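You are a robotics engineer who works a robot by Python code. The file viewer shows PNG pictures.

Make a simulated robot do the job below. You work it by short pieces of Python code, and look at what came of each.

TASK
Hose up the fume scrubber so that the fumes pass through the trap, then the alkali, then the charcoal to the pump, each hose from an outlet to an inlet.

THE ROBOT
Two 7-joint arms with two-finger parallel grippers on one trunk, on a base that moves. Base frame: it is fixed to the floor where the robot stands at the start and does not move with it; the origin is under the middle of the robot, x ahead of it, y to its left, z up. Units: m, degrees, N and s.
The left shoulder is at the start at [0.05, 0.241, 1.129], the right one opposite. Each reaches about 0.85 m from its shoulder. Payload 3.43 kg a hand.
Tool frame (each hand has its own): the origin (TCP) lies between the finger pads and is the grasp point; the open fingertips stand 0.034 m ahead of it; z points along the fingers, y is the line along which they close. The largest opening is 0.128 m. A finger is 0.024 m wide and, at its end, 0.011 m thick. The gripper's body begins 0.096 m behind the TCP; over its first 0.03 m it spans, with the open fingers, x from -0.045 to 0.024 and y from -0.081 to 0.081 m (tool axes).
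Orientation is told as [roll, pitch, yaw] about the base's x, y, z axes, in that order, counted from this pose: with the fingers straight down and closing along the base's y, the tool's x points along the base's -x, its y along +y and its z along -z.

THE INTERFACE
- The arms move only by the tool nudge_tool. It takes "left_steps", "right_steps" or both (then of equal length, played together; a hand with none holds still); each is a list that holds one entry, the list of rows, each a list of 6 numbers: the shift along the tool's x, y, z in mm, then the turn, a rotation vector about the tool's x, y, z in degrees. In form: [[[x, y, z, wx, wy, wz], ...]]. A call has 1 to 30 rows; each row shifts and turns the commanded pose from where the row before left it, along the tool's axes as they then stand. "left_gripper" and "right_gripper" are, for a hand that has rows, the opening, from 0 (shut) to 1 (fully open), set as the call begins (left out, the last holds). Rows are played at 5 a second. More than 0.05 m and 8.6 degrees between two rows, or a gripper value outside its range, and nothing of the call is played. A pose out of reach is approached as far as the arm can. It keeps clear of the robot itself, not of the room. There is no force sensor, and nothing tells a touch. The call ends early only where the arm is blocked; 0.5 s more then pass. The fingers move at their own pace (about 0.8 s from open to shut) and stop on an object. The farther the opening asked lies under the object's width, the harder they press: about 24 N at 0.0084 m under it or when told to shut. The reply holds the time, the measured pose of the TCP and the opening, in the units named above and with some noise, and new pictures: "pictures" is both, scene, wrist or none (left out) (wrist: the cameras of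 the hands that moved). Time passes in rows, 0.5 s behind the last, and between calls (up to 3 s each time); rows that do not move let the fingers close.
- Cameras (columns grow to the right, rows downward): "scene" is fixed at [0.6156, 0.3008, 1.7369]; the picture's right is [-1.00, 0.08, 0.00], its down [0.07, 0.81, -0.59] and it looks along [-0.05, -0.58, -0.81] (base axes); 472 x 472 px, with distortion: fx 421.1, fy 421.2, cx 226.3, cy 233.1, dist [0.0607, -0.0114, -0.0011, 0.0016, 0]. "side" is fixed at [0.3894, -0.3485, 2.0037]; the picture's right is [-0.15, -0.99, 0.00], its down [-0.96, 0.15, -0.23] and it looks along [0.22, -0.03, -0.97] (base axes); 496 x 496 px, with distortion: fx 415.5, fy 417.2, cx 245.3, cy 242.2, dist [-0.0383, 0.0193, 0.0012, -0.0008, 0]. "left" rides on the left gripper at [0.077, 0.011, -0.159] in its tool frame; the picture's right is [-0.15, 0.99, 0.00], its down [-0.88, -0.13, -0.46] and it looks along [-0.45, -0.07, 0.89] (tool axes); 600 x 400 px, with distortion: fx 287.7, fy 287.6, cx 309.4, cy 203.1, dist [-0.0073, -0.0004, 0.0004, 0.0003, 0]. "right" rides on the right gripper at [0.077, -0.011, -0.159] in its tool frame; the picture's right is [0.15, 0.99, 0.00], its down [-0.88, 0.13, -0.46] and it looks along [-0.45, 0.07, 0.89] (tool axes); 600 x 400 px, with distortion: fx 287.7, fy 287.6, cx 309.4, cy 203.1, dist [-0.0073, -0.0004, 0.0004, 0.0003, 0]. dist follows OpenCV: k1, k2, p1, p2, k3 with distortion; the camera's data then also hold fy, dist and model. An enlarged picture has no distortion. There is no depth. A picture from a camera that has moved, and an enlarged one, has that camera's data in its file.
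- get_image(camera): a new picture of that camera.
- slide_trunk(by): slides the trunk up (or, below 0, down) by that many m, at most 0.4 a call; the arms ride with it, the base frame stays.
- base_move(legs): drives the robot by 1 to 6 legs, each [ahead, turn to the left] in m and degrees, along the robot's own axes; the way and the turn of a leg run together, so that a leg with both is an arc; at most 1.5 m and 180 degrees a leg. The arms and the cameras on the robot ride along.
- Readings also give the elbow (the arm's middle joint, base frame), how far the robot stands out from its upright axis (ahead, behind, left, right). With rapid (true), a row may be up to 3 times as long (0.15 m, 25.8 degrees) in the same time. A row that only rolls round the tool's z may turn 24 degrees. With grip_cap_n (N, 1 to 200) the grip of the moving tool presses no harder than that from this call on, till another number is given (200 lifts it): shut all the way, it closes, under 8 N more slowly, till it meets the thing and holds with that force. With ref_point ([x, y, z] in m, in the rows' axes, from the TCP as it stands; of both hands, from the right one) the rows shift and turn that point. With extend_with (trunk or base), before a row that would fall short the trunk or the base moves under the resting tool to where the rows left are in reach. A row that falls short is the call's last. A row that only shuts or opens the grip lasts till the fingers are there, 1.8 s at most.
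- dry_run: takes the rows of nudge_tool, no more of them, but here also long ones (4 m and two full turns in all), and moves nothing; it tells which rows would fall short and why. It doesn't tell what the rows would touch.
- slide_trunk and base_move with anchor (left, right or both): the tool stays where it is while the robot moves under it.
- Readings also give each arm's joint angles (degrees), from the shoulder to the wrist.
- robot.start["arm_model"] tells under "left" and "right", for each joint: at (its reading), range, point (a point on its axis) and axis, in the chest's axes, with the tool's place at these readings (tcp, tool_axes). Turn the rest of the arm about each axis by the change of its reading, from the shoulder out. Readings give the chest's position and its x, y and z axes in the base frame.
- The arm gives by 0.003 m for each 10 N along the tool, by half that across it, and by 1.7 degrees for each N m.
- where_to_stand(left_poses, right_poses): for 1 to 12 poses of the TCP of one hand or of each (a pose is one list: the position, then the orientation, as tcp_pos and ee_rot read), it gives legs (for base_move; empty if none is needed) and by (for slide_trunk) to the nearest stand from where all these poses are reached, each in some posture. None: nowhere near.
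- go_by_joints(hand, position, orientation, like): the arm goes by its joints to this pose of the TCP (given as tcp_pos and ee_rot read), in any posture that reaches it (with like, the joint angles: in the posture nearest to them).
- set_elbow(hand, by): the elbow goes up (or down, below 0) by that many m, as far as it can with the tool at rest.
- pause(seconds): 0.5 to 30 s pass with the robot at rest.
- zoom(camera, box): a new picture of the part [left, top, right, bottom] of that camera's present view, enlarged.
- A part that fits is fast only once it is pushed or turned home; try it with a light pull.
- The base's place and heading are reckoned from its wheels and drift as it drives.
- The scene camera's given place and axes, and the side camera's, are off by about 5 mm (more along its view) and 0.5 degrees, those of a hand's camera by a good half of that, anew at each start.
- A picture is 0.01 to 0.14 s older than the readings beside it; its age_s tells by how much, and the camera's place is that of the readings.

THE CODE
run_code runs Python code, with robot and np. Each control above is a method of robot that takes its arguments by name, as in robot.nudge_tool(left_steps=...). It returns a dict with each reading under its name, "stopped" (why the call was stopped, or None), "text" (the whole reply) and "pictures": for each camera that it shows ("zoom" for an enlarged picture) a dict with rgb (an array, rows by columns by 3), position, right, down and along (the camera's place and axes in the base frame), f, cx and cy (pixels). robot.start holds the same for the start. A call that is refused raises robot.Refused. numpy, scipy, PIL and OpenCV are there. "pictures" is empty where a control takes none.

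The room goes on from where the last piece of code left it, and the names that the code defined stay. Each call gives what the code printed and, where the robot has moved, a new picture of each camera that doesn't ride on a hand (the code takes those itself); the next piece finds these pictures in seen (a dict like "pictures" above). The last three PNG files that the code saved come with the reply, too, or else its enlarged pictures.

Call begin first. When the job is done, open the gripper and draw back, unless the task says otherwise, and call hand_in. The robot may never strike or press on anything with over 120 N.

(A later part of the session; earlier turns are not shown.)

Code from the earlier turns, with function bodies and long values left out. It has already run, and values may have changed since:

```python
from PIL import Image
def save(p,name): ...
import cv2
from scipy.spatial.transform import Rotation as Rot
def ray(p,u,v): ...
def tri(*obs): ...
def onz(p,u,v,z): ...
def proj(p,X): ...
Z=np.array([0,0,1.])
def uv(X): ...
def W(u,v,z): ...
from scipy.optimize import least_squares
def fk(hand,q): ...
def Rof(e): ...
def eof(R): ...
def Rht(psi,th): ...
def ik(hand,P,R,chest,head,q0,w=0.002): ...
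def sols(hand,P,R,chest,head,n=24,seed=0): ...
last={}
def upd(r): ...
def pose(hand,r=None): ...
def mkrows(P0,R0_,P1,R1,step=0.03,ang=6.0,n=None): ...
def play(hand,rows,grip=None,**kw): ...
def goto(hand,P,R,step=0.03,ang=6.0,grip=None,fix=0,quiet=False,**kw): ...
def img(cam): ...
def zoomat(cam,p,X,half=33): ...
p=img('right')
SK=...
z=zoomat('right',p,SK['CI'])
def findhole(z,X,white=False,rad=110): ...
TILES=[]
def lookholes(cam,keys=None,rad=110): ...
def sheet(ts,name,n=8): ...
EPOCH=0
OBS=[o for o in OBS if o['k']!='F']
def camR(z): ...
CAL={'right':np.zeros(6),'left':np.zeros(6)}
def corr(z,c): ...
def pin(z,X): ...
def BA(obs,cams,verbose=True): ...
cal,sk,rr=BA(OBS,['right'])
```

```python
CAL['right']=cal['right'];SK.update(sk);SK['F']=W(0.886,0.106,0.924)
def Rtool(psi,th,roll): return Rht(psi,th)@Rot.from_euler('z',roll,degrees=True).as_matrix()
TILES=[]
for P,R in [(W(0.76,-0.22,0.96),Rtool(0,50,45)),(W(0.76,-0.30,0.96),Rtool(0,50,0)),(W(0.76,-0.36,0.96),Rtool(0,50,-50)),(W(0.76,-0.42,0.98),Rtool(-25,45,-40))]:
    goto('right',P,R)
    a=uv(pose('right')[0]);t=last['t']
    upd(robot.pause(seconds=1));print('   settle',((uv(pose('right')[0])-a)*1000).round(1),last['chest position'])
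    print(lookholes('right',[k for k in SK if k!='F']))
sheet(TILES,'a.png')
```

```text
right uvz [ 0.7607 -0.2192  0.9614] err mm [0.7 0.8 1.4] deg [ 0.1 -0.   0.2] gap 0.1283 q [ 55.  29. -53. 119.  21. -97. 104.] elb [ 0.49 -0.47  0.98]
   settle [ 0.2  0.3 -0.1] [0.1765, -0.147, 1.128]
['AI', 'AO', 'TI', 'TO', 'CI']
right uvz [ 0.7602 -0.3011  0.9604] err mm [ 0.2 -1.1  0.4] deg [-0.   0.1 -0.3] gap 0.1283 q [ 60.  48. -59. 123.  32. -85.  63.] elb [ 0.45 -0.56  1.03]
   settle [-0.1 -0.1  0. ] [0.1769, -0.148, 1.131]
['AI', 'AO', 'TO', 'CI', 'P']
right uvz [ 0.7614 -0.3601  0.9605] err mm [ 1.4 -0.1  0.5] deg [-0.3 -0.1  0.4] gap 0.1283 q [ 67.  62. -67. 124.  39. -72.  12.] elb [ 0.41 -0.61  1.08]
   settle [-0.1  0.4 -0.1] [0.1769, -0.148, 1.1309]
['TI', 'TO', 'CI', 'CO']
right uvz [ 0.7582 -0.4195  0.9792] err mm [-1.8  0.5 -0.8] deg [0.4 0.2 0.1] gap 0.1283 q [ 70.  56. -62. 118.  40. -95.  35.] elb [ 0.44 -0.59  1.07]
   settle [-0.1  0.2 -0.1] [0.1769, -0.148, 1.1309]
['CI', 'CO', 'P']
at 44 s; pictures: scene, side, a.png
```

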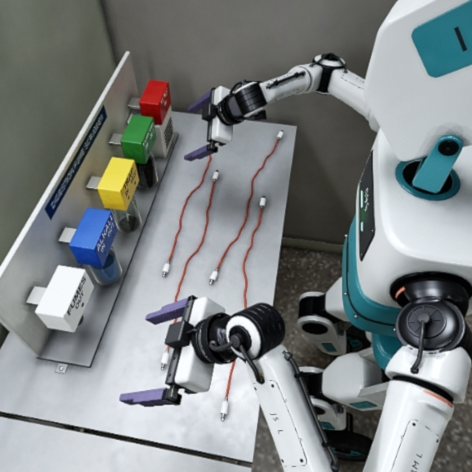

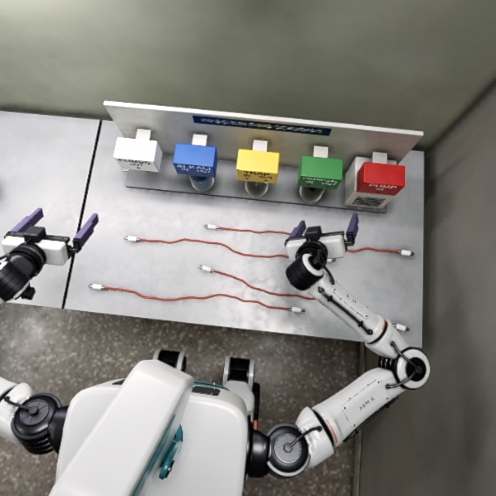

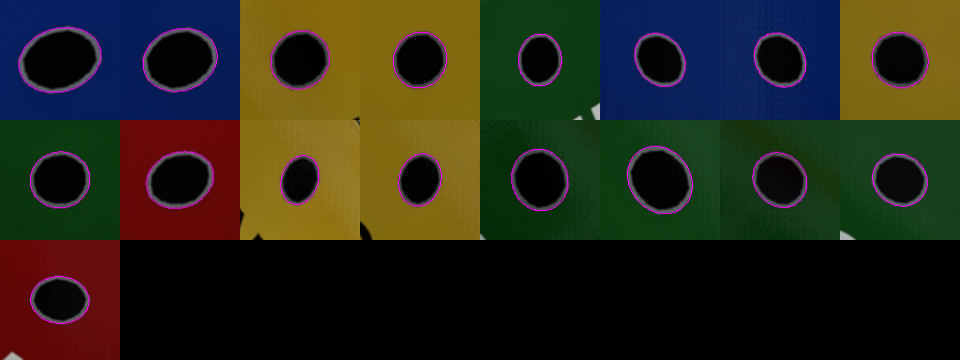

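```python
cal,sk,rr=BA(OBS,['right']);CAL['right']=cal['right'];SK.update(sk)
goto('right',W(0.70,-0.42,1.0),Rht(0,40))
TILES=[]
for P,R in [(W(0.78,0.11,0.96),Rht(0,45)),(W(0.82,0.10,0.935),Rht(0,30)),(W(0.78,0.08,0.96),Rtool(0,50,-45)),(W(0.80,0.02,0.99),Rht(-10,25)),(W(0.77,-0.03,0.96),Rtool(0,50,40)),(W(0.82,-0.05,0.935),Rht(0,30)),(W(0.80,-0.12,0.93),Rht(-30,50)),(W(0.80,-0.18,0.95),Rht(-30,35))]:
    goto('left',P,R);upd(robot.pause(seconds=0.5))
    print(lookholes('left'))
sheet(TILES,'a.png')
```

```text
right cal mm [-2.2  -0.33  1.16] deg [ 0.2  -0.01 -0.43] sd [0.45 0.56 0.37] [0.1  0.08 0.05]
AI [ 0.8866 -0.0344  0.9264] [1.02 0.52 0.51]
AO [ 0.8876 -0.0854  0.9263] [0.91 0.43 0.48]
CI [ 0.886  -0.3734  0.9272] [0.53 0.29 0.43]
CO [ 0.8851 -0.4254  0.9275] [0.54 0.34 0.44]
P [ 0.8821 -0.5632  0.9287] [1.18 1.37 0.76]
TI [ 0.8864 -0.2037  0.9269] [0.6  0.27 0.44]
TO [ 0.8865 -0.2556  0.9268] [0.71 0.27 0.45]
rms 0.3792331130434913
right uvz [ 0.7017 -0.4196  1.0011] err mm [1.7 0.4 1.1] deg [-0.4 -0.4 -0.1] gap 0.1283 q [ 64.  74. -50. 128.  62. -80.  50.] elb [ 0.35 -0.63  1.1 ]
left uvz [0.7792 0.1101 0.9582] err mm [-0.8  0.1 -1.8] deg [ 0.2  0.1 -0.3] gap 0.1278 q [ 56.  43. -50. 116.  36. -89.  53.] elb [0.47 0.34 1.01]
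['F', 'AO', 'TI']
left uvz [0.8207 0.101  0.9343] err mm [ 0.7  1.  -0.7] deg [0.1 0.2 0.4] gap 0.1278 q [ 64.  32. -51.  93.  46. -94.  44.] elb [0.51 0.29 1.02]
['F', 'AO']
left uvz [0.7796 0.0784 0.9621] err mm [-0.4 -1.6  2.1] deg [-0.2  0.2 -0. ] gap 0.1278 q [ 48.  33. -43. 119.  23. -93.  95.] elb [0.47 0.31 0.96]
['F', 'AI', 'AO']
left uvz [0.7994 0.0195 0.9907] err mm [-0.6 -0.5  0.7] deg [-0.3  0.  -0.2] gap 0.1278 q [  74.   23.  -52.   90.   54. -102.   40.] elb [0.54 0.25 1.06]
['AI', 'AO', 'TO', 'CI']
left uvz [ 0.7685 -0.031   0.9583] err mm [-1.5 -1.  -1.7] deg [ 0.1  0.1 -0.1] gap 0.1278 q [ 70.  25. -72. 112.  27. -94.  34.] elb [0.53 0.26 1.03]
['F', 'AI', 'AO']
left uvz [ 0.8204 -0.05    0.9364] err mm [0.4 0.  1.4] deg [ 0.2 -0.   0.1] gap 0.1278 q [ 69.  10. -57.  83.  37. -97.  54.] elb [0.55 0.18 1.03]
['AI', 'AO', 'TO']
left uvz [ 0.7989 -0.1204  0.9279] err mm [-1.1 -0.4 -2.1] deg [0.1 0.2 0. ] gap 0.1278 q [ 60.  19. -62. 100.  33. -70.  39.] elb [0.52 0.23 0.99]
['TI', 'TO']
left uvz [ 0.8012 -0.1804  0.9525] err mm [ 1.2 -0.4  2.5] deg [-0.  -0.1  0.1] gap 0.1278 q [ 72.   2. -61.  78.  45. -83.  34.] elb [0.56 0.14 1.04]
['AI', 'AO', 'TI', 'TO', 'CI', 'CO']
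at 63 s; pictures: scene, side, a.png
```

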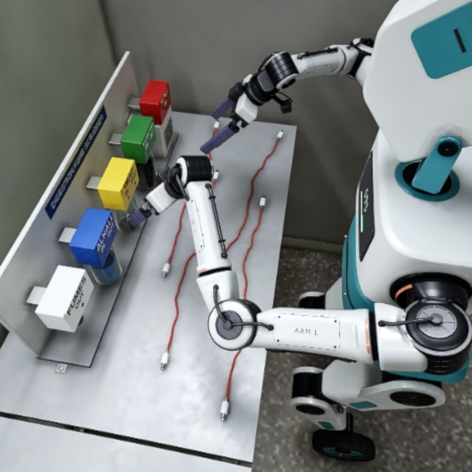

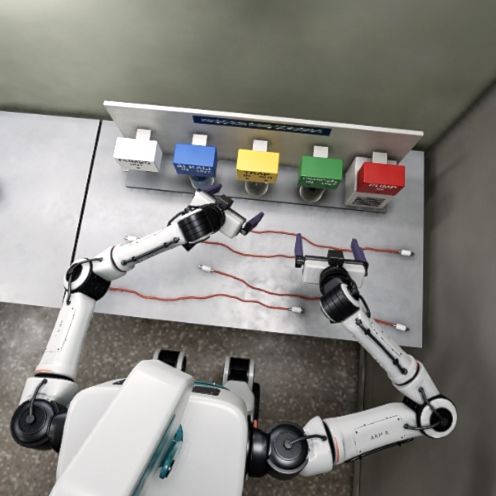

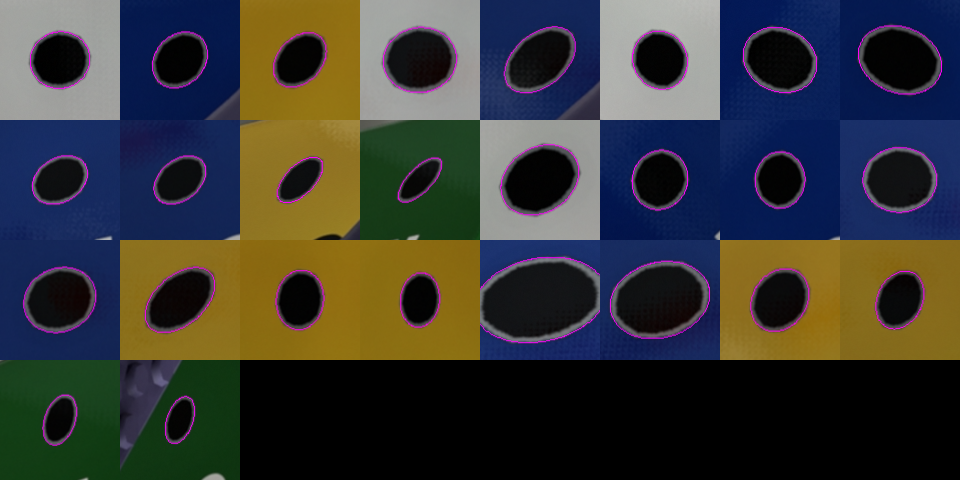

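```python
def BA2(obs,cams):
    ks=sorted({o['k'] for o in obs});vs=sorted({(o['cam'],tuple(o['z']['position'])) for o in obs})
    nc=6*len(cams);nk=3*len(ks)
    x0=np.r_[np.concatenate([CAL[c] for c in cams]),np.concatenate([SK[k] for k in ks]),np.zeros(6*len(vs))]
    ci=np.array([cams.index(o['cam']) for o in obs]);ki=np.array([ks.index(o['k']) for o in obs]);vi=np.array([vs.index((o['cam'],tuple(o['z']['position']))) for o in obs])
    Rm=Rot.from_matrix(np.array([camR(o['z']) for o in obs]));Pc=np.array([o['z']['position'] for o in obs])
    xy=np.array([[(o['uv'][0]-o['z']['cx'])/o['z']['f'],(o['uv'][1]-o['z']['cy'])/o['z']['f']] for o in obs])
    def res(x):
        c=x[:nc].reshape(-1,6)[ci];X=x[nc:nc+nk].reshape(-1,3)[ki];n=x[nc+nk:].reshape(-1,6)[vi]
        q=Rm.inv().apply(X-Pc)-c[:,:3]-n[:,:3]
        tc=np.array([0,0,0.177]);q=Rot.from_rotvec(n[:,3:]).inv().apply(q-tc)+tc
        q=Rot.from_rotvec(c[:,3:]).inv().apply(q)
        return (q[:,:2]-xy*q[:,2:])*1000
    sc=np.r_[[0.003]*3,[np.radians(.3)]*3];sn=np.r_[[0.0003]*3,[np.radians(.12)]*3]
    def f(x): return np.r_[res(x).ravel()/0.08,(x[:nc].reshape(-1,6)/sc).ravel(),(x[nc+nk:].reshape(-1,6)/sn).ravel()]
    s=least_squares(f,x0,x_scale=0.001);sd=np.sqrt(np.diag(np.linalg.pinv(s.jac.T@s.jac)));x=s.x
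    for i,c in enumerate(cams): print(c,'cal mm',(x[6*i:6*i+3]*1000).round(2),'deg',np.degrees(x[6*i+3:6*i+6]).round(2),'sd',(sd[6*i:6*i+3]*1000).round(2),np.degrees(sd[6*i+3:6*i+6]).round(2))
    for i,k in enumerate(ks): print(k,uv(x[nc+3*i:][:3]),(sd[nc+3*i:][:3]*1000).round(2))
    n=x[nc+nk:].reshape(-1,6);print('rms',np.sqrt((res(x)**2).mean()),'view noise',n[:,:3].std(0)*1000,np.degrees(n[:,3:].std(0)))
    return {c:x[6*i:6*i+6] for i,c in enumerate(cams)},{k:x[nc+3*i:][:3] for i,k in enumerate(ks)}
cal,sk=BA2(OBS,['left','right']);CAL.update(cal);SK.update(sk)
goto('left',W(0.72,0.12,1.0),Rht(0,40))
goto('right',W(0.72,-0.25,1.0),Rht(0,30))
goto('right',W(0.784,-0.10,0.87),Rht(85,30))
p=img('right');save(p,'a.png')
z=zoomat('right',p,W(0.784,-0.10,0.762),half=45);save(z,'b.png');ZA=corr(z,CAL['right'])
```

```text
left cal mm [-0.02  2.63 -1.39] deg [ 0.11 -0.06 -0.18] sd [0.4  0.64 0.42] [0.12 0.07 0.06]
right cal mm [-1.11 -0.53  1.48] deg [ 0.15 -0.19 -0.35] sd [0.36 0.48 0.38] [0.09 0.07 0.06]
AI [ 0.8888 -0.0332  0.9261] [0.42 0.29 0.41]
AO [ 0.8882 -0.0853  0.9263] [0.38 0.28 0.39]
CI [ 0.8854 -0.3732  0.9272] [0.39 0.31 0.41]
CO [ 0.8849 -0.4251  0.9273] [0.43 0.33 0.43]
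F [0.8901 0.101  0.9256] [0.75 0.34 0.54]
P [ 0.883  -0.5638  0.928 ] [0.73 0.84 0.55]
TI [ 0.887  -0.2033  0.9267] [0.34 0.28 0.38]
TO [ 0.8865 -0.2553  0.9268] [0.34 0.29 0.38]
rms 0.02796129509726923 view noise [0.3772 0.2408 0.3103] [0.0764 0.0907 0.0609]
left uvz [0.7202 0.1218 0.9974] err mm [ 0.2  1.8 -2.6] deg [-0.2 -0.2 -0.1] gap 0.1278 q [  60.   47.  -44.  126.   48. -101.   56.] elb [0.46 0.36 1.03]
right uvz [ 0.7181 -0.2496  0.9999] err mm [-1.9  0.4 -0.1] deg [ 0.2  0.2 -0.1] gap 0.1283 q [  77.   37.  -61.  115.   60. -103.   66.] elb [ 0.51 -0.51  1.08]
right uvz [ 0.7828 -0.0994  0.8697] err mm [-1.2  0.6 -0.3] deg [ 0.2 -0.3  0.3] gap 0.1283 q [ 70.  17. -65.  66.  85. -76. -43.] elb [ 0.54 -0.41  1.04]
at 71 s; pictures: scene, side, a.png, b.png
```

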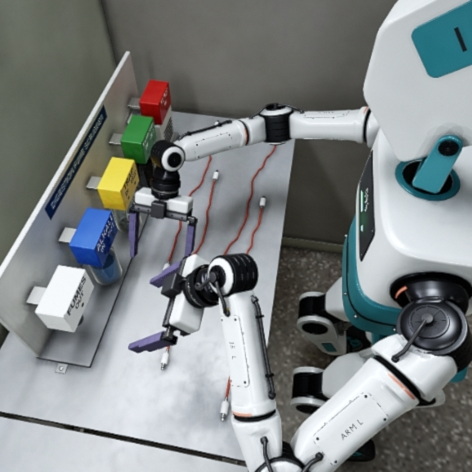

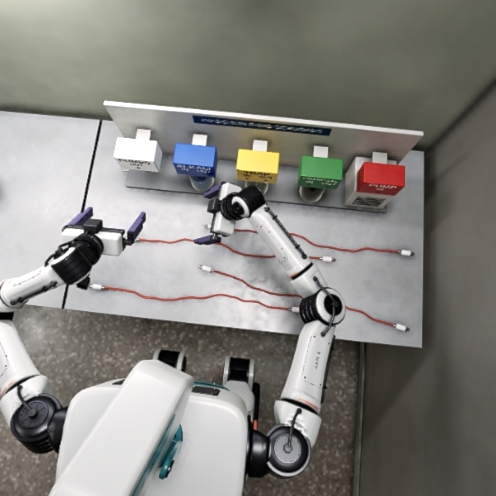

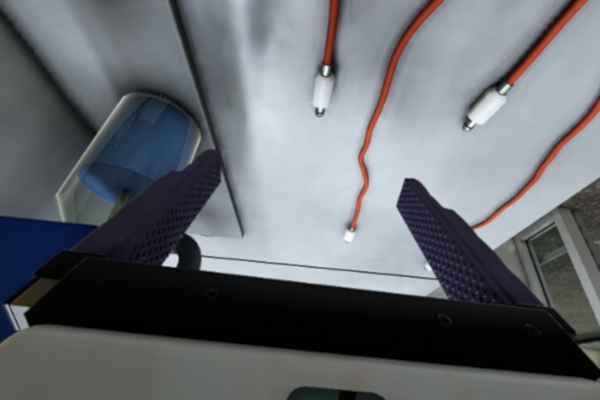

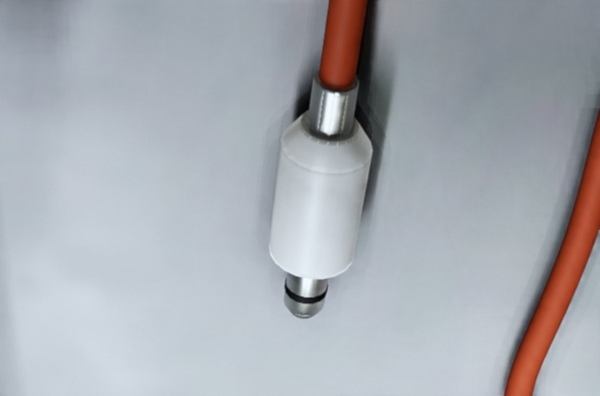

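```python
goto('right',W(0.77,-0.11,0.86),Rht(45,20))
goto('right',W(0.80,-0.11,0.82),Rht(10,10),fix=0);upd(robot.pause(seconds=0.5))
p=img('right');save(p,'a.png')
z=zoomat('right',p,W(0.784,-0.103,0.762),half=33);save(z,'b.png');ZB=corr(z,CAL['right'])
Image.fromarray(ZA['rgb'][40:340,200:420]).resize((660,900),Image.BICUBIC).save('c.png')
```

```text
right uvz [ 0.7702 -0.1117  0.8607] err mm [ 0.2 -1.7  0.7] deg [ 0.1 -0.  -0.1] gap 0.1283 q [ 72.  18. -72.  81.  66. -79.  15.] elb [ 0.55 -0.41  1.04]
right uvz [ 0.802  -0.1102  0.8205] err mm [ 2.  -0.2  0.5] deg [-0.1  0.  -0. ] gap 0.1283 q [ 73.   3. -73.  57.  60. -86.  40.] elb [ 0.56 -0.34  1.04]
at 75 s; pictures: scene, side, a.png, b.png, c.png
```

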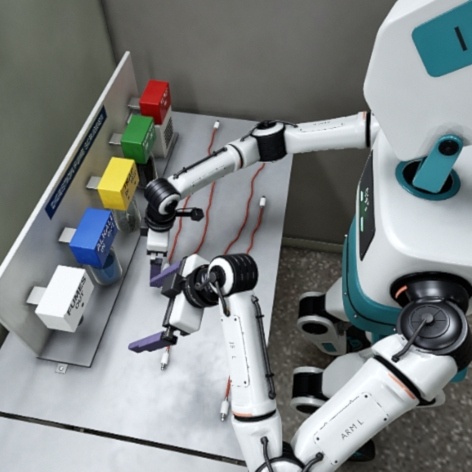

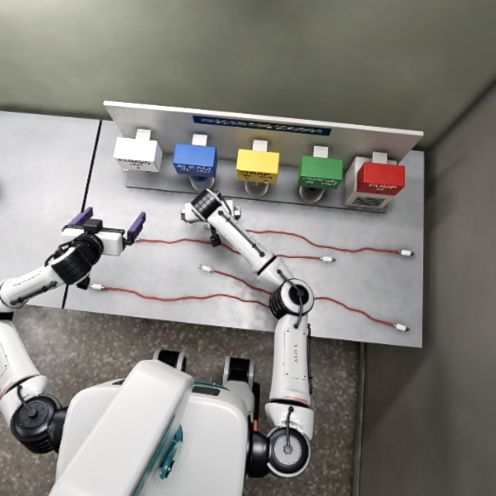

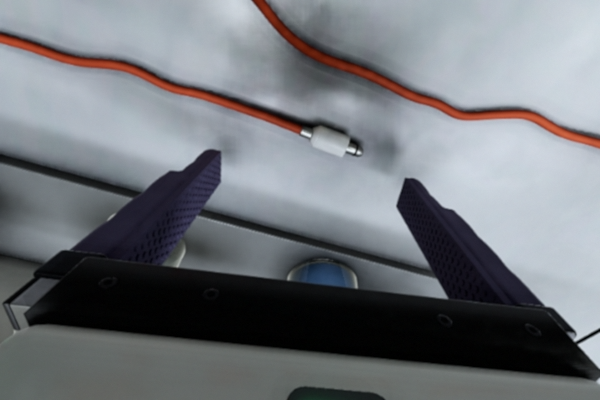

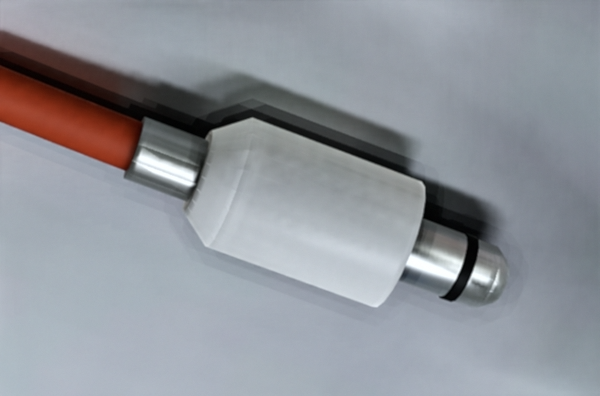

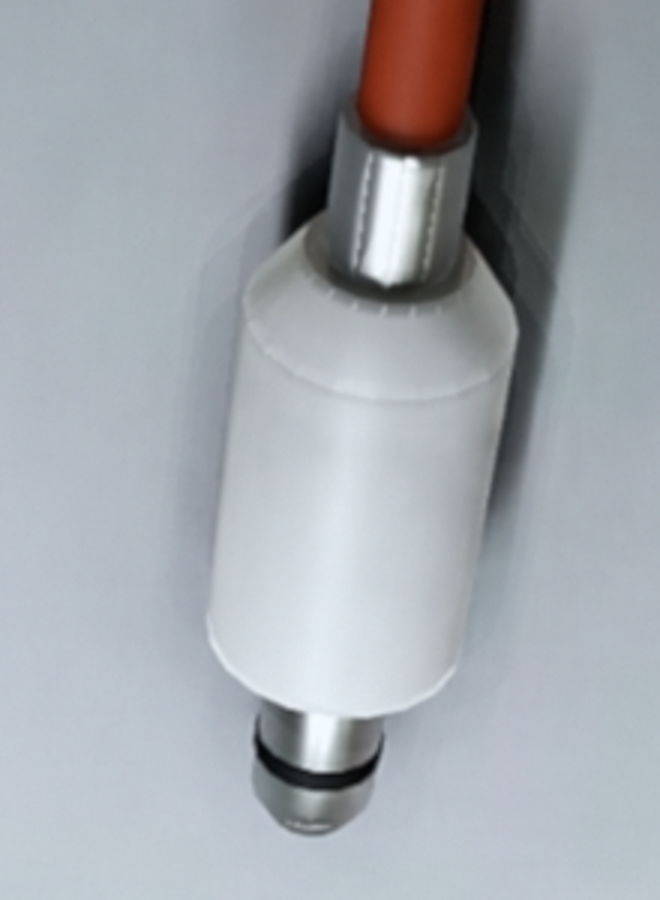

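```python
A=lambda x,y:(200+(x-1)/3,40+(y-1)/3)
pts={}
for n,a,b,w in [('front',(333,644),(402,245.5),np.hypot(48,123)),('rear',(381,317),(230,182),np.hypot(46,130)),('ferr',(410,120),(135.5,147),np.hypot(21,60)),('oring',(319,743),(460,267.5),np.hypot(27,63))]:
    X,e=tri((ZA,*A(*a)),(ZB,*b));pts[n]=X
    print(n,uv(X),e,'dia',w*pin(ZB,X)[1]/ZB['f']*1000)
ax=pts['oring']-pts['ferr'];ax/=np.linalg.norm(ax);print(uv(ax))
for n in pts: print(n,(pts[n]-pts['front'])@ax*1000)
print('tip',(onz(ZB,507,283,pts['oring'][2])-pts['front'])@ax*1000,'cone end',(onz(ZB,197,170,pts['oring'][2])-pts['front'])@ax*1000)
# hole diameter
print([round(min(o['ab'])*pin(o['z'],SK[o['k']])[1]/o['z']['f']*1000,1) for o in OBS[:12]])
# close the left gripper to look at finger shape
play('left',[[0]*6],grip=0.14)
z=robot.zoom(camera='left',box=[220,120,400,300])['pictures']['zoom'];save(z,'a.png');print(last['left_finger_gap'])
p=img('left');save(p,'b.png')
z=robot.zoom(camera='scene',box=[110,230,230,370])['pictures']['zoom'];save(z,'c.png')
```

```text
front [ 0.7833 -0.0923  0.7679] [0.1, 0.1] dia 16.213522483475263
rear [ 0.7824 -0.1151  0.7676] [0.2, 0.2] dia 16.606382764867657
ferr [ 0.7819 -0.1272  0.7676] [0.3, 0.3] dia 7.571722427510909
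oring [ 0.7836 -0.0845  0.7678] [0.2, 0.2] dia 8.477615357452423
[0.0385 0.9992 0.0052]
front 0.0
rear -22.750857333210284
ferr -34.87535730569257
oring 7.869321550038428
tip 14.321667873558054 cone end -26.8775785699042
[np.float64(8.2), np.float64(9.6), np.float64(9.5), np.float64(9.1), np.float64(7.5), np.float64(9.2), np.float64(9.2), np.float64(8.2), np.float64(6.6), np.float64(7.7), np.float64(7.8), np.float64(10.0)]
0.0181
at 76 s; pictures: scene, side, a.png, b.png, c.png
```

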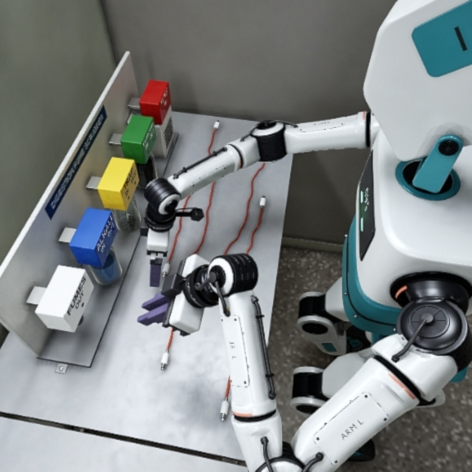

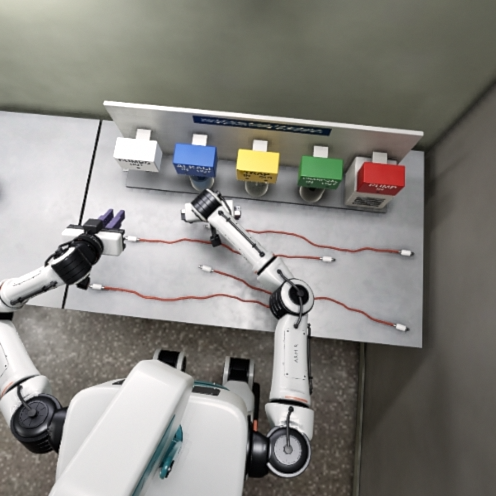

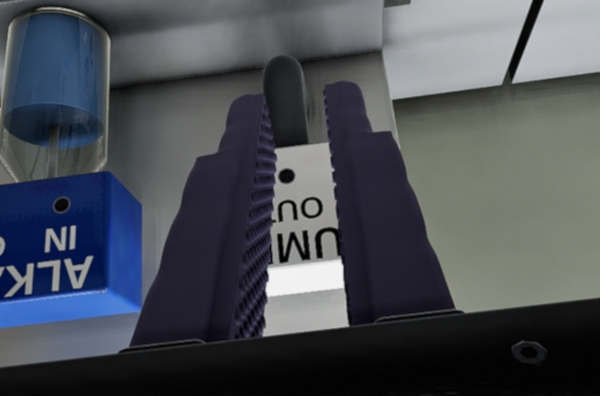

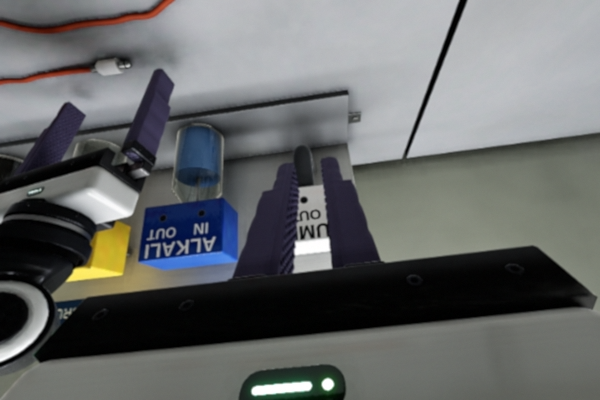

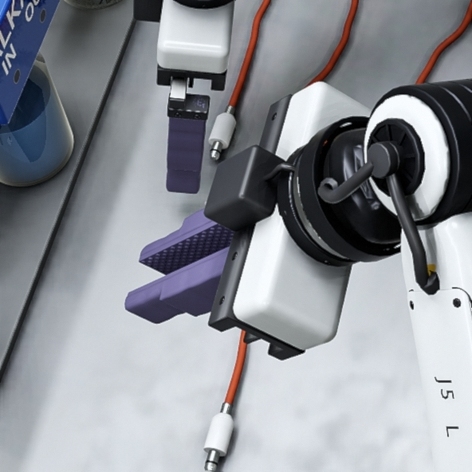

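```python
TILT=20;ZP=0.7677
def pickpose(front,psi,th=TILT,s=-0.013,clear=0.0012):
    R=Rht(psi,th);h=Rht(psi,90)[:,2]
    tip=front+s*h;tip[2]=ZP-0.008+clear+0.012*np.sin(np.radians(th))
    return tip-0.034*R[:,2],R
PROF=[(0.0143,0.0015),(0.0108,0.004),(0.0079,0.0042),(0,0.004),(0,0.008),(-0.0228,0.008),(-0.0269,0.0045),(-0.0269,0.0037),(-0.0349,0.0037)]
def drawplug(z,front,ax,im=None,col=(0,255,0)):
    im=z['rgb'].copy() if im is None else im
    e1=np.cross(ax,front-z['position']);e1/=np.linalg.norm(e1);e2=np.cross(ax,e1)
    P=lambda X:tuple(int(round(v*16)) for v in pin(z,X)[0])
    for sg in(1,-1):
        for (s0,r0),(s1,r1) in zip(PROF[:-1],PROF[1:]):
            if s0!=s1: cv2.line(im,P(front+ax*s0+sg*r0*e1),P(front+ax*s1+sg*r1*e1),col,1,cv2.LINE_AA,4)
    for s,r in [PROF[0],PROF[2],PROF[4],PROF[5],PROF[8]]:
        for a in np.arange(0,360,12): cv2.circle(im,P(front+ax*s+r*(np.cos(np.radians(a))*e1+np.sin(np.radians(a))*e2)),10,col,-1,cv2.LINE_AA,4)
    return im
def cz(cam,X,half=33):
    p=corr(img(cam),CAL[cam]);return corr(zoomat(cam,p,X,half),CAL[cam])
front=pts['front'];psi=np.degrees(np.arctan2(uv(ax)[1],uv(ax)[0]));print(psi)
Pp,Rp=pickpose(front,psi);print(uv(Pp))
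goto('left',W(0.70,0.20,1.0),Rht(0,40))
goto('right',W(0.775,-0.12,0.85),Rht(45,20),grip=0.3)
goto('right',Pp+0.03*Z,Rp,fix=1)
z=cz('right',front-0.01*ax,40);Image.fromarray(drawplug(z,front,ax)).save('a.png')
```

```text
87.79138461834856
[ 0.7823 -0.1169  0.797 ]
left uvz [0.7005 0.1987 1.0001] err mm [ 0.5 -1.3  0.1] deg [ 0.3 -0.2  0.3] gap 0.0181 q [ 52.  63. -35. 129.  56. -92.  50.] elb [0.39 0.42 1.05]
right uvz [ 0.7755 -0.1188  0.8503] err mm [0.5 1.2 0.3] deg [-0.  -0.1 -0.1] gap 0.038 q [ 71.  18. -73.  81.  66. -78.  13.] elb [ 0.54 -0.42  1.04]
right uvz [ 0.7824 -0.1166  0.8281] err mm [0.1 0.4 1.1] deg [ 0.1 -0.3  0.1] gap 0.038 q [ 71.  13. -70.  61.  81. -79. -45.] elb [ 0.55 -0.39  1.04]
at 82 s; pictures: scene, side, a.png
```

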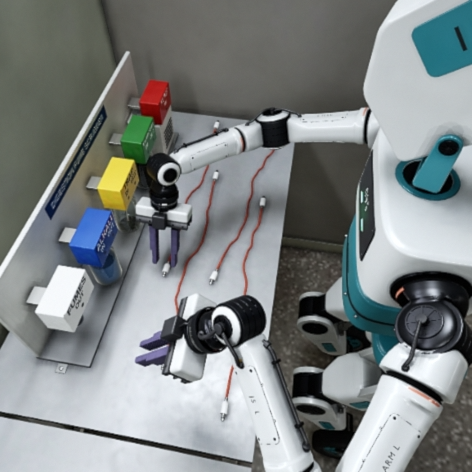

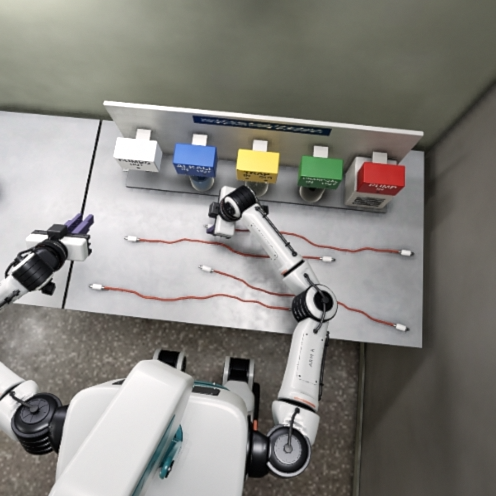

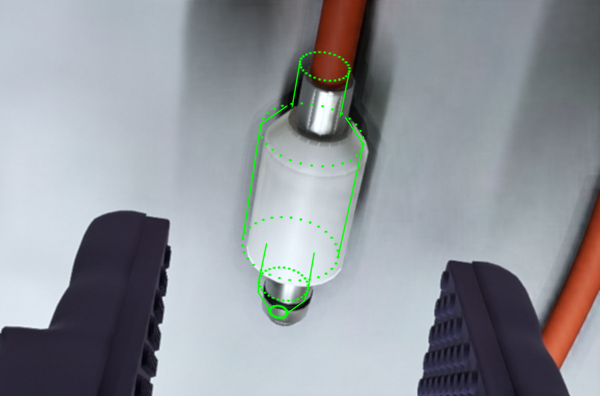

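```python
goto('right',Pp+0.006*Z,Rp,step=0.012)
goto('right',Pp,Rp,step=0.004,fix=1)
z0=cz('right',front-0.01*ax,33)
play('right',[[0]*6],grip=0);play('right',[[0]*6]*2);print(last['right_finger_gap'],uv(pose('right')[0]))
z1=cz('right',front-0.01*ax,33)
Image.fromarray(np.vstack([drawplug(z0,front,ax),drawplug(z1,front,ax)])).save('a.png')
Pg,Rg=pose('right');FT=Rg.T@(front-Pg);AT=Rg.T@ax;print(FT,AT)
z=robot.zoom(camera='scene',box=[125,225,205,305])['pictures']['zoom'];save(z,'b.png')
```

```text
right uvz [ 0.7829 -0.1174  0.8004] err mm [ 0.5 -0.4 -2.6] deg [0.1 0.4 0. ] gap 0.038 q [ 70.  13. -73.  59.  82. -76. -47.] elb [ 0.55 -0.39  1.03]
right uvz [ 0.7816 -0.1175  0.7984] err mm [-0.7 -0.6  1.4] deg [ 0.  -0.2  0.1] gap 0.038 q [ 70.  13. -73.  60.  81. -76. -47.] elb [ 0.54 -0.39  1.03]
0.0144 [ 0.7819 -0.1174  0.7984]
[-0.0132 -0.0006  0.0373] [-0.9414 -0.0037  0.3371]
at 85 s; pictures: scene, side, a.png, b.png
```

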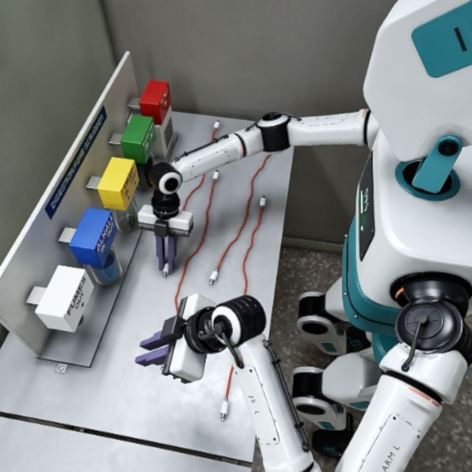

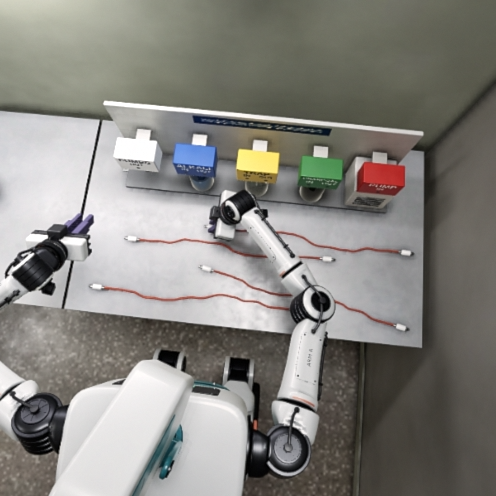

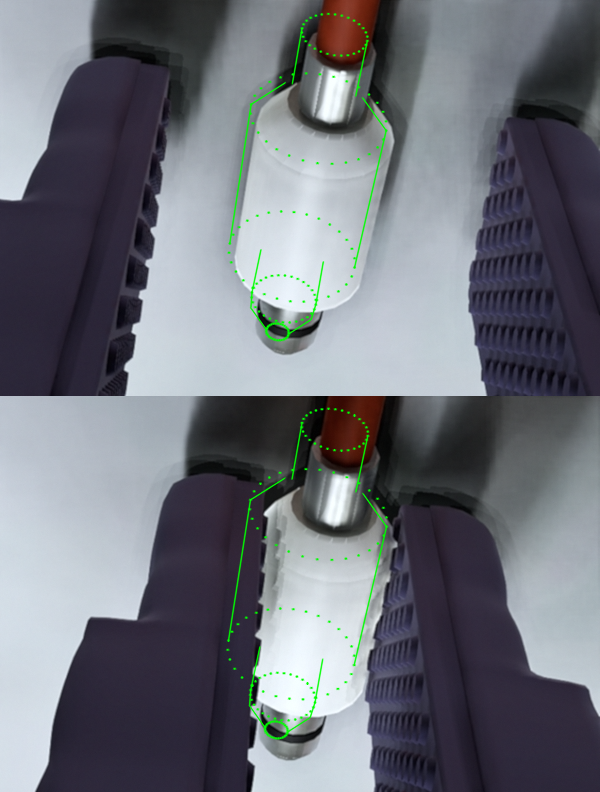

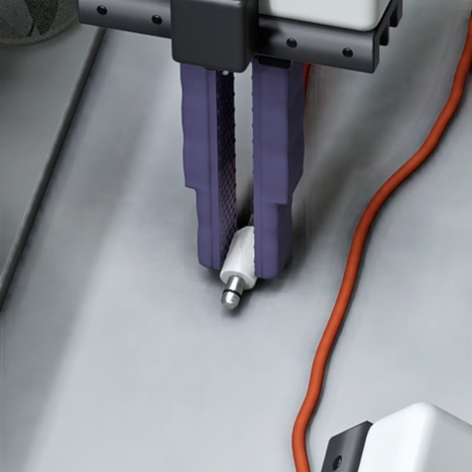

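```python
PSI=-0.6;NRM=Rht(PSI,90)[:,2];LAT=np.cross(Z,NRM)
def inspose(k,gap,FT,th=TILT,psi=PSI):
    R=Rht(psi,th);f=SK[k]-NRM*(0.0143+gap)
    return f-R@FT,R
goto('right',Pg+W(-0.01,0,0.06),Rg,step=0.015)
goto('right',W(0.77,-0.11,0.92),Rht(45,20),step=0.02,ang=5)
P,R=inspose('AO',0.025,FT)
goto('right',P-0.03*NRM,R,step=0.02,ang=5)
upd(robot.pause(seconds=1))
goto('right',P,R,step=0.01);upd(robot.pause(seconds=1));print(uv(pose('right')[0]-P)*1000,last['right_finger_gap'])
# observer
def obspose(X,psi,th,d=0.15):
    R=Rht(psi,th);return X-R@np.array([-0.035,0,d]),R
Po,Ro=obspose(SK['AO']-0.02*NRM,-60,55,0.14);print(uv(Po))
ch=np.array(last['chest position']);print(ik('left',Po,Ro,ch,-15,np.array(last['left_joint angles']))[:2])
Pc,Rc=pose('right');z=cz('right',Pc+Rc@FT+0.015*NRM,40)
im=drawplug(z,Pc+Rc@FT,Rc@AT);cv2.circle(im,tuple(int(v) for v in pin(z,SK['AO'])[0]),3,(255,0,0),-1);Image.fromarray(im).save('a.png')
```

```text
right uvz [ 0.7723 -0.1178  0.8586] err mm [ 0.4 -0.4  0.2] deg [-0.   0.  -0.1] gap 0.0144 q [ 74.  15. -70.  66.  83. -82. -42.] elb [ 0.55 -0.4   1.05]
right uvz [ 0.767  -0.1098  0.9211] err mm [-3.   0.2  1.1] deg [ 0.  -0.4 -0.3] gap 0.0144 q [ 79.  18. -71.  83.  71. -84.  17.] elb [ 0.56 -0.42  1.07]
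right uvz [ 0.7942 -0.084   0.9568] err mm [ 0.4 -0.3 -0.1] deg [-0.3  0.3  0.4] gap 0.0144 q [ 84.   3. -72.  69.  60. -96.  60.] elb [ 0.57 -0.34  1.11]
right uvz [ 0.8247 -0.086   0.9568] err mm [ 0.8 -2.  -0.1] deg [ 0.2 -0.1  0.1] gap 0.0144 q [ 87.   0. -74.  60.  62. -91.  56.] elb [ 0.57 -0.32  1.12]
[ 0.4426 -1.6659  0.9429] 0.0144
[0.8008 0.0316 0.9779]
(array([ 53.3503,  40.3918, -37.9752,  92.7815,  85.4233, -64.7249, -26.8436]), np.float64(1.72161359383488e-05))
at 94 s; pictures: scene, side, a.png
```

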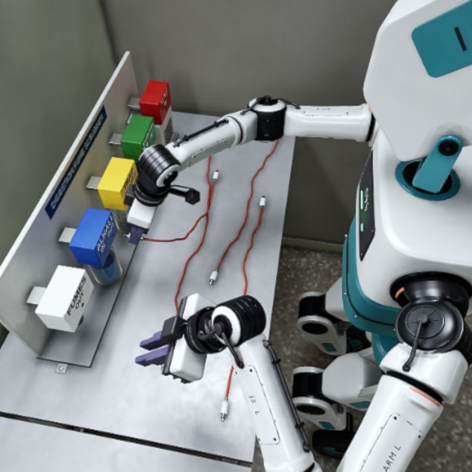

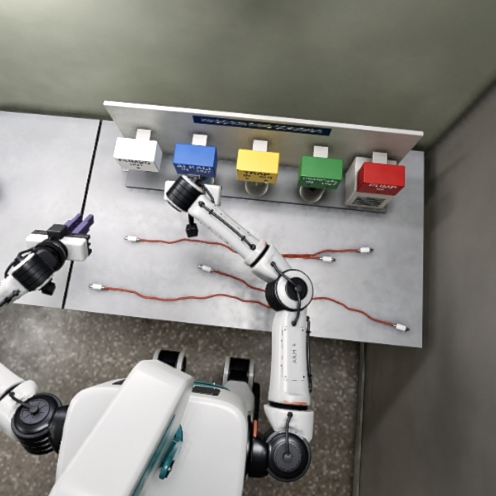

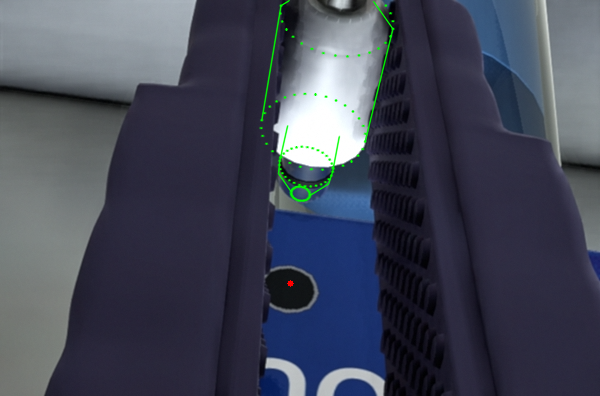

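```python
def obspose(X,psi,th=65,d=0.17,x=0.03):
    R=Rht(psi,th);return X-R@np.array([x,0,d]),R
Po,Ro=obspose(SK['AO']-0.02*NRM,-62);print(uv(Po))
goto('left',Po,Ro);upd(robot.pause(seconds=1))
def view(hand,k,cams=('left','right'),half=33,name='a.png',draw=True):
    Pc,Rc=pose(hand);f=Pc+Rc@FT;a=Rc@AT;ims=[];zs={}
    for c in cams:
        z=cz(c,(f+SK[k])/2 if np.linalg.norm(f-SK[k])>0.02 else f,half);zs[c]=z
        im=drawplug(z,f,a) if draw else z['rgb'].copy()
        if draw: cv2.circle(im,tuple(int(v) for v in pin(z,SK[k])[0]),2,(255,0,0),-1)
        ims.append(im)
    Image.fromarray(np.vstack(ims)).save(name);return zs
zs=view('right','AO',half=40)
Image.fromarray(np.vstack([zs[c]['rgb'] for c in zs])).save('b.png')
save(img('left'),'c.png')
```

```text
[0.8018 0.0397 1.0253]
left uvz [0.7983 0.0415 1.0269] err mm [-3.6  1.8  1.6] deg [ 0.   0.4 -0.2] gap 0.0181 q [ 52.  43. -33.  93.  96. -61. -34.] elb [0.46 0.35 1.  ]
at 98 s; pictures: scene, side, a.png, b.png, c.png
```

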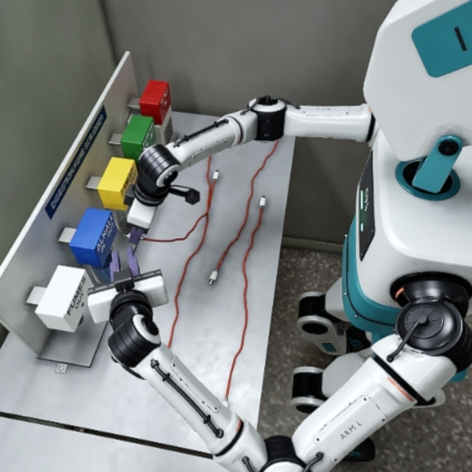

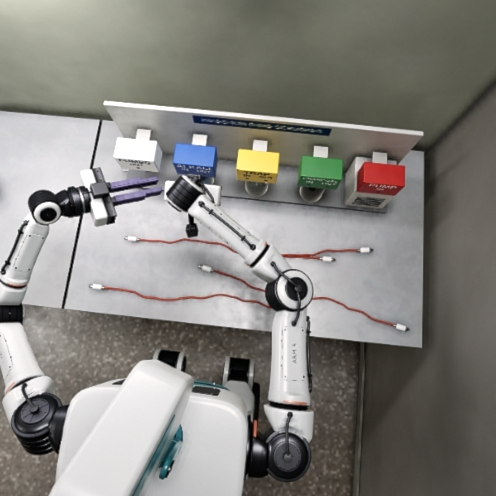

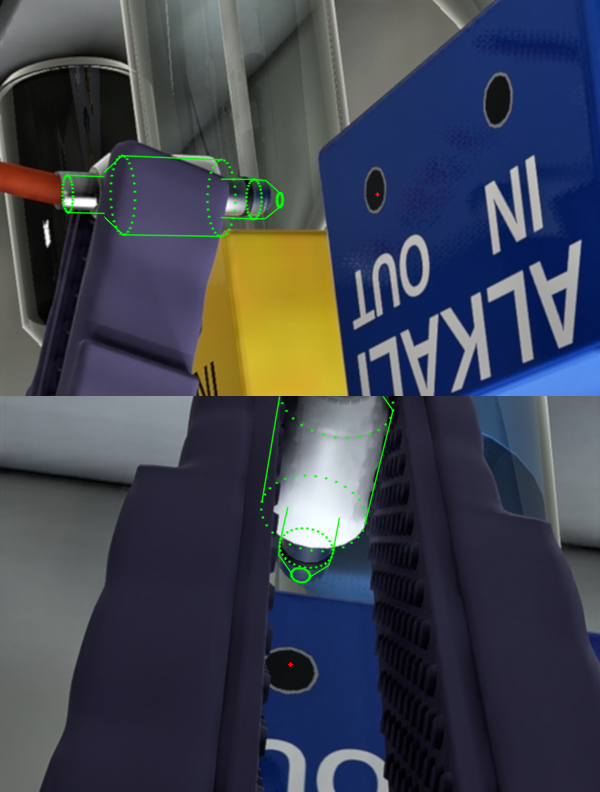

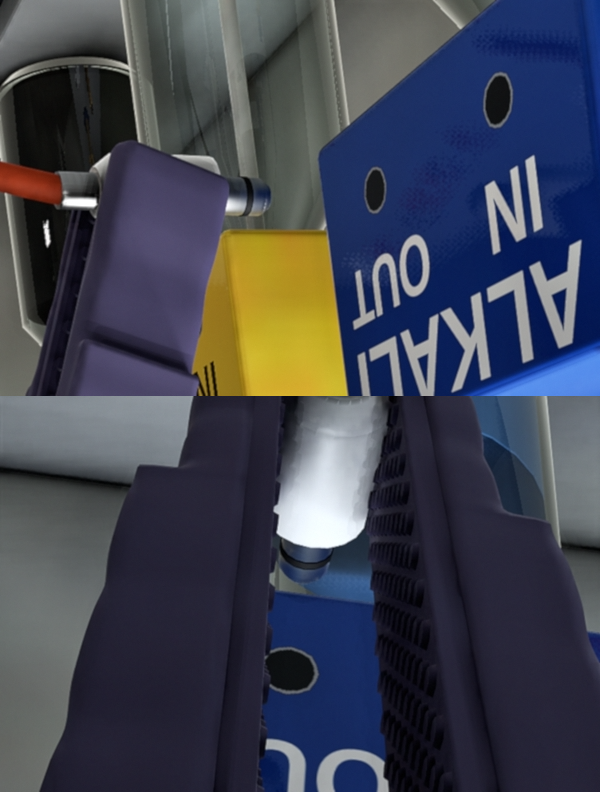

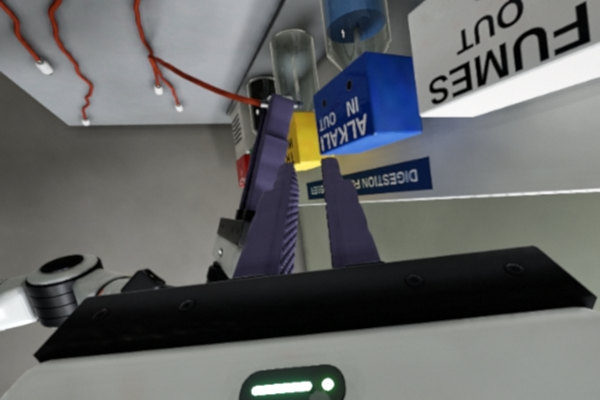

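```python
def nlz(d): return np.array([d@NRM,d@LAT,d[2]])
def offs(zs,hole,ring,show=True):
    cs=list(zs);H,e1=tri(*[(zs[c],*hole[i]) for i,c in enumerate(cs)]);O,e2=tri(*[(zs[c],*ring[i]) for i,c in enumerate(cs)])
    d=nlz(H-O)*1000;print('hole',uv(H),e1,'ring',uv(O),e2,'hole-ring (n,lat,z) mm',d.round(2));return d,H,O
d,H,O=offs(zs,[(375,190),(291,273)],[(248,196.5),(306,155)])
Fe=ray(zs['left'],60,190);Fe=Fe[0]+Fe[1]*((O-Fe[0])@LAT)/(Fe[1]@LAT);print('axis',nlz(O-Fe)*1000)
def shift(hand,n=0,l=0,z=0,step=0.004,grip=None,extra=0):
    P0,R0_=pose(hand);D=(n*NRM+l*LAT+z*Z)/1000
    r=play(hand,mkrows(P0,R0_,P0+D,R0_,step)+[[0]*6]*extra,grip);print('moved',(nlz(pose(hand)[0]-P0)*1000).round(1),'at',uv(pose(hand)[0]),'gap',last[hand+'_finger_gap'],'rot',last[hand+'_ee_rot']);return r
shift('right',n=d[0]-6.4-6,l=d[1],z=d[2]);upd(robot.pause(seconds=0.7));print(uv(pose('right')[0]))
def view2(hand,k,name='a.png',half=33,up=1.6):
    zs={};ims=[]
    for c in('left','right'):
        z=cz(c,SK[k]-0.012*NRM,half);u,v=pin(z,SK[k]-0.012*NRM)[0]
        # crop and enlarge, keeping camera data consistent
        l=int(np.clip(u-200,0,200));t=int(np.clip(v-120,0,z['rgb'].shape[0]-240))
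        z=dict(z);z['rgb']=cv2.resize(z['rgb'][t:t+240,l:l+400],None,fx=2,fy=2,interpolation=cv2.INTER_CUBIC)
        z['cx']=(z['cx']-l+.5)*2-.5;z['cy']=(z['cy']-t+.5)*2-.5;z['f']=z['f']*2;zs[c]=z
        ims.append((255*(z['rgb']/255.)**0.7).astype(np.uint8))
    Image.fromarray(np.vstack(ims)).save(name);return zs
zs=view2('right','AO')
```

```text
hole [ 0.8882 -0.0852  0.9261] [0.9, 0.9] ring [ 0.8568 -0.0865  0.9275] [0.9, 0.9] hole-ring (n,lat,z) mm [31.46  1.66 -1.43]
axis [43.6276  0.      1.2507]
moved [19.2  3.2 -2.7] at [ 0.8434 -0.0827  0.9551] gap 0.0144 rot [0.2, -20.2, -15.5]
[ 0.8434 -0.083   0.9548]
at 100 s; pictures: scene, side, a.png
```

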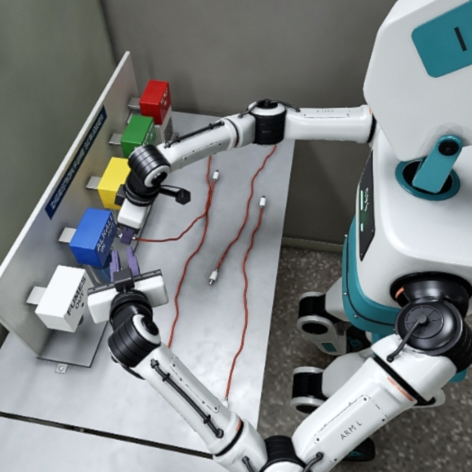

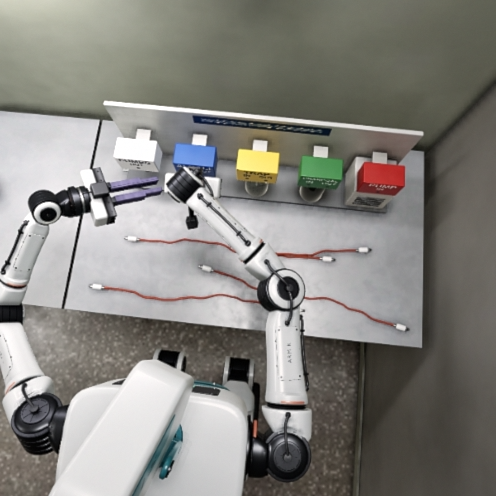

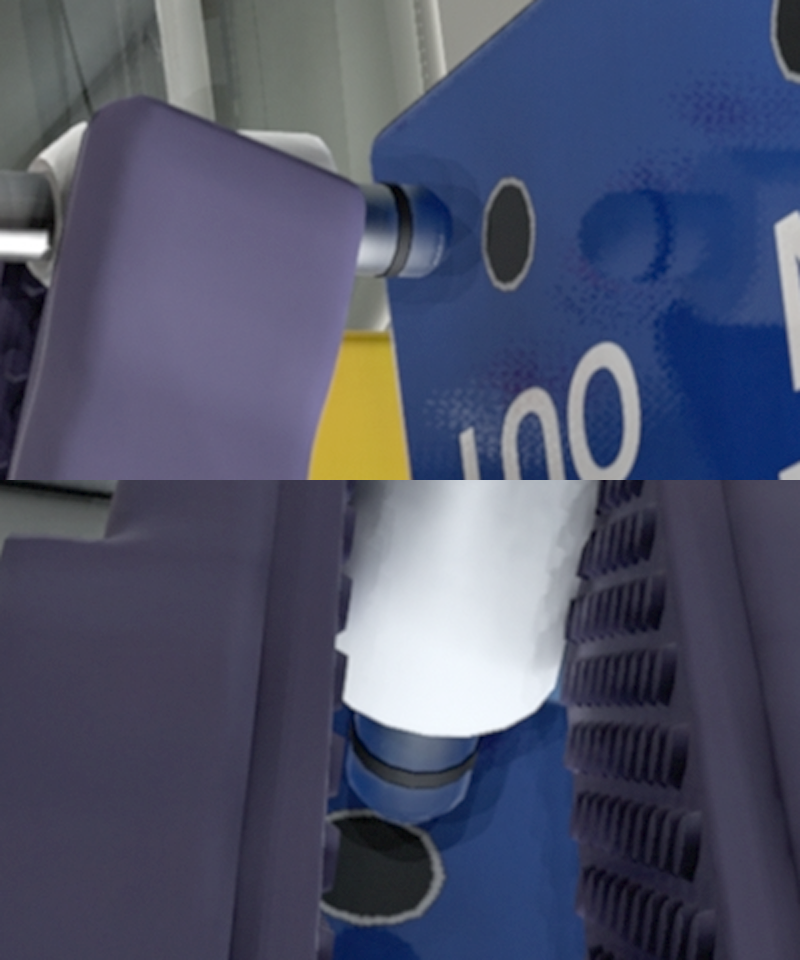

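```python
d,H,O=offs(zs,[(509,234),(374,387.5)],[(389,230.5),(414.5,263)])
def ov(zs,O,H,name='b.png',ax=None):
    ax=NRM if ax is None else ax
    ims=[]
    for c,z in zs.items():
        im=(255*(z['rgb']/255.)**0.7).astype(np.uint8)
        ims.append(drawplug(z,O-0.0079*ax,ax,im))
    Image.fromarray(np.vstack(ims)).save(name)
ov(zs,O,H)
```

```text
hole [ 0.8888 -0.0854  0.9263] [1.4, 1.4] ring [ 0.8757 -0.0843  0.9266] [1.5, 1.5] hole-ring (n,lat,z) mm [13.14 -0.95 -0.32]
at 100 s; pictures: b.png
```

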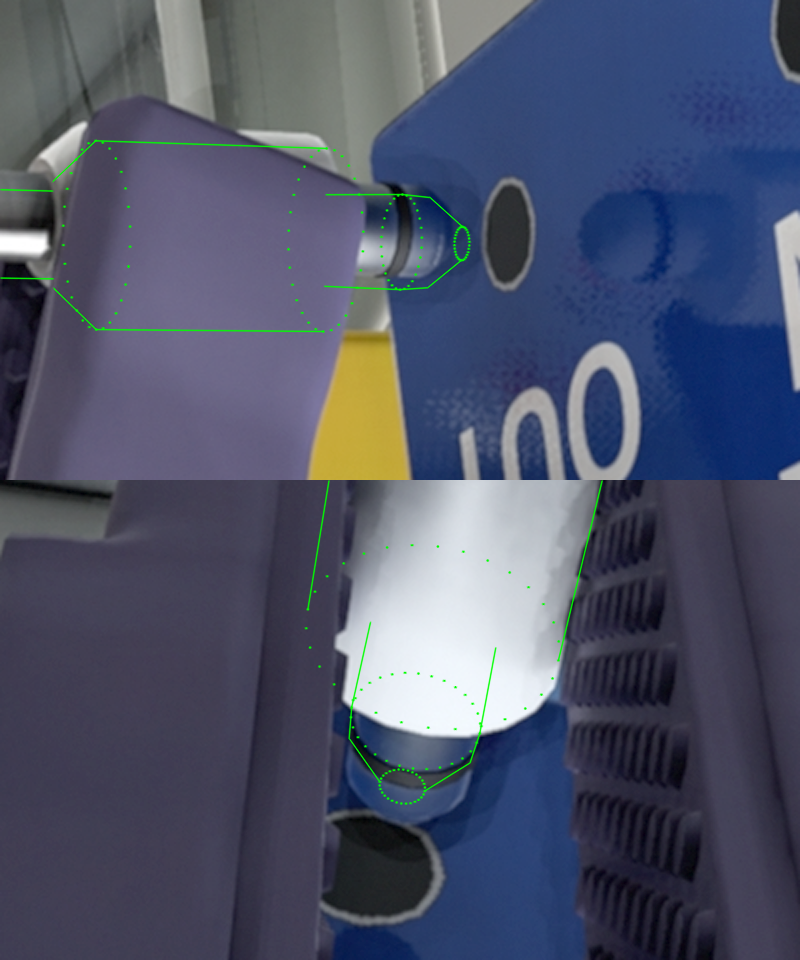

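```python
shift('right',n=5,l=-0.95,z=-0.3,step=0.002,extra=2)
zs=view2('right','AO')
```

```text
moved [ 4.3 -0.5  0.8] at [ 0.8477 -0.0835  0.9556] gap 0.0144 rot [0.2, -20.2, -15.6]
at 101 s; pictures: scene, side, a.png
```

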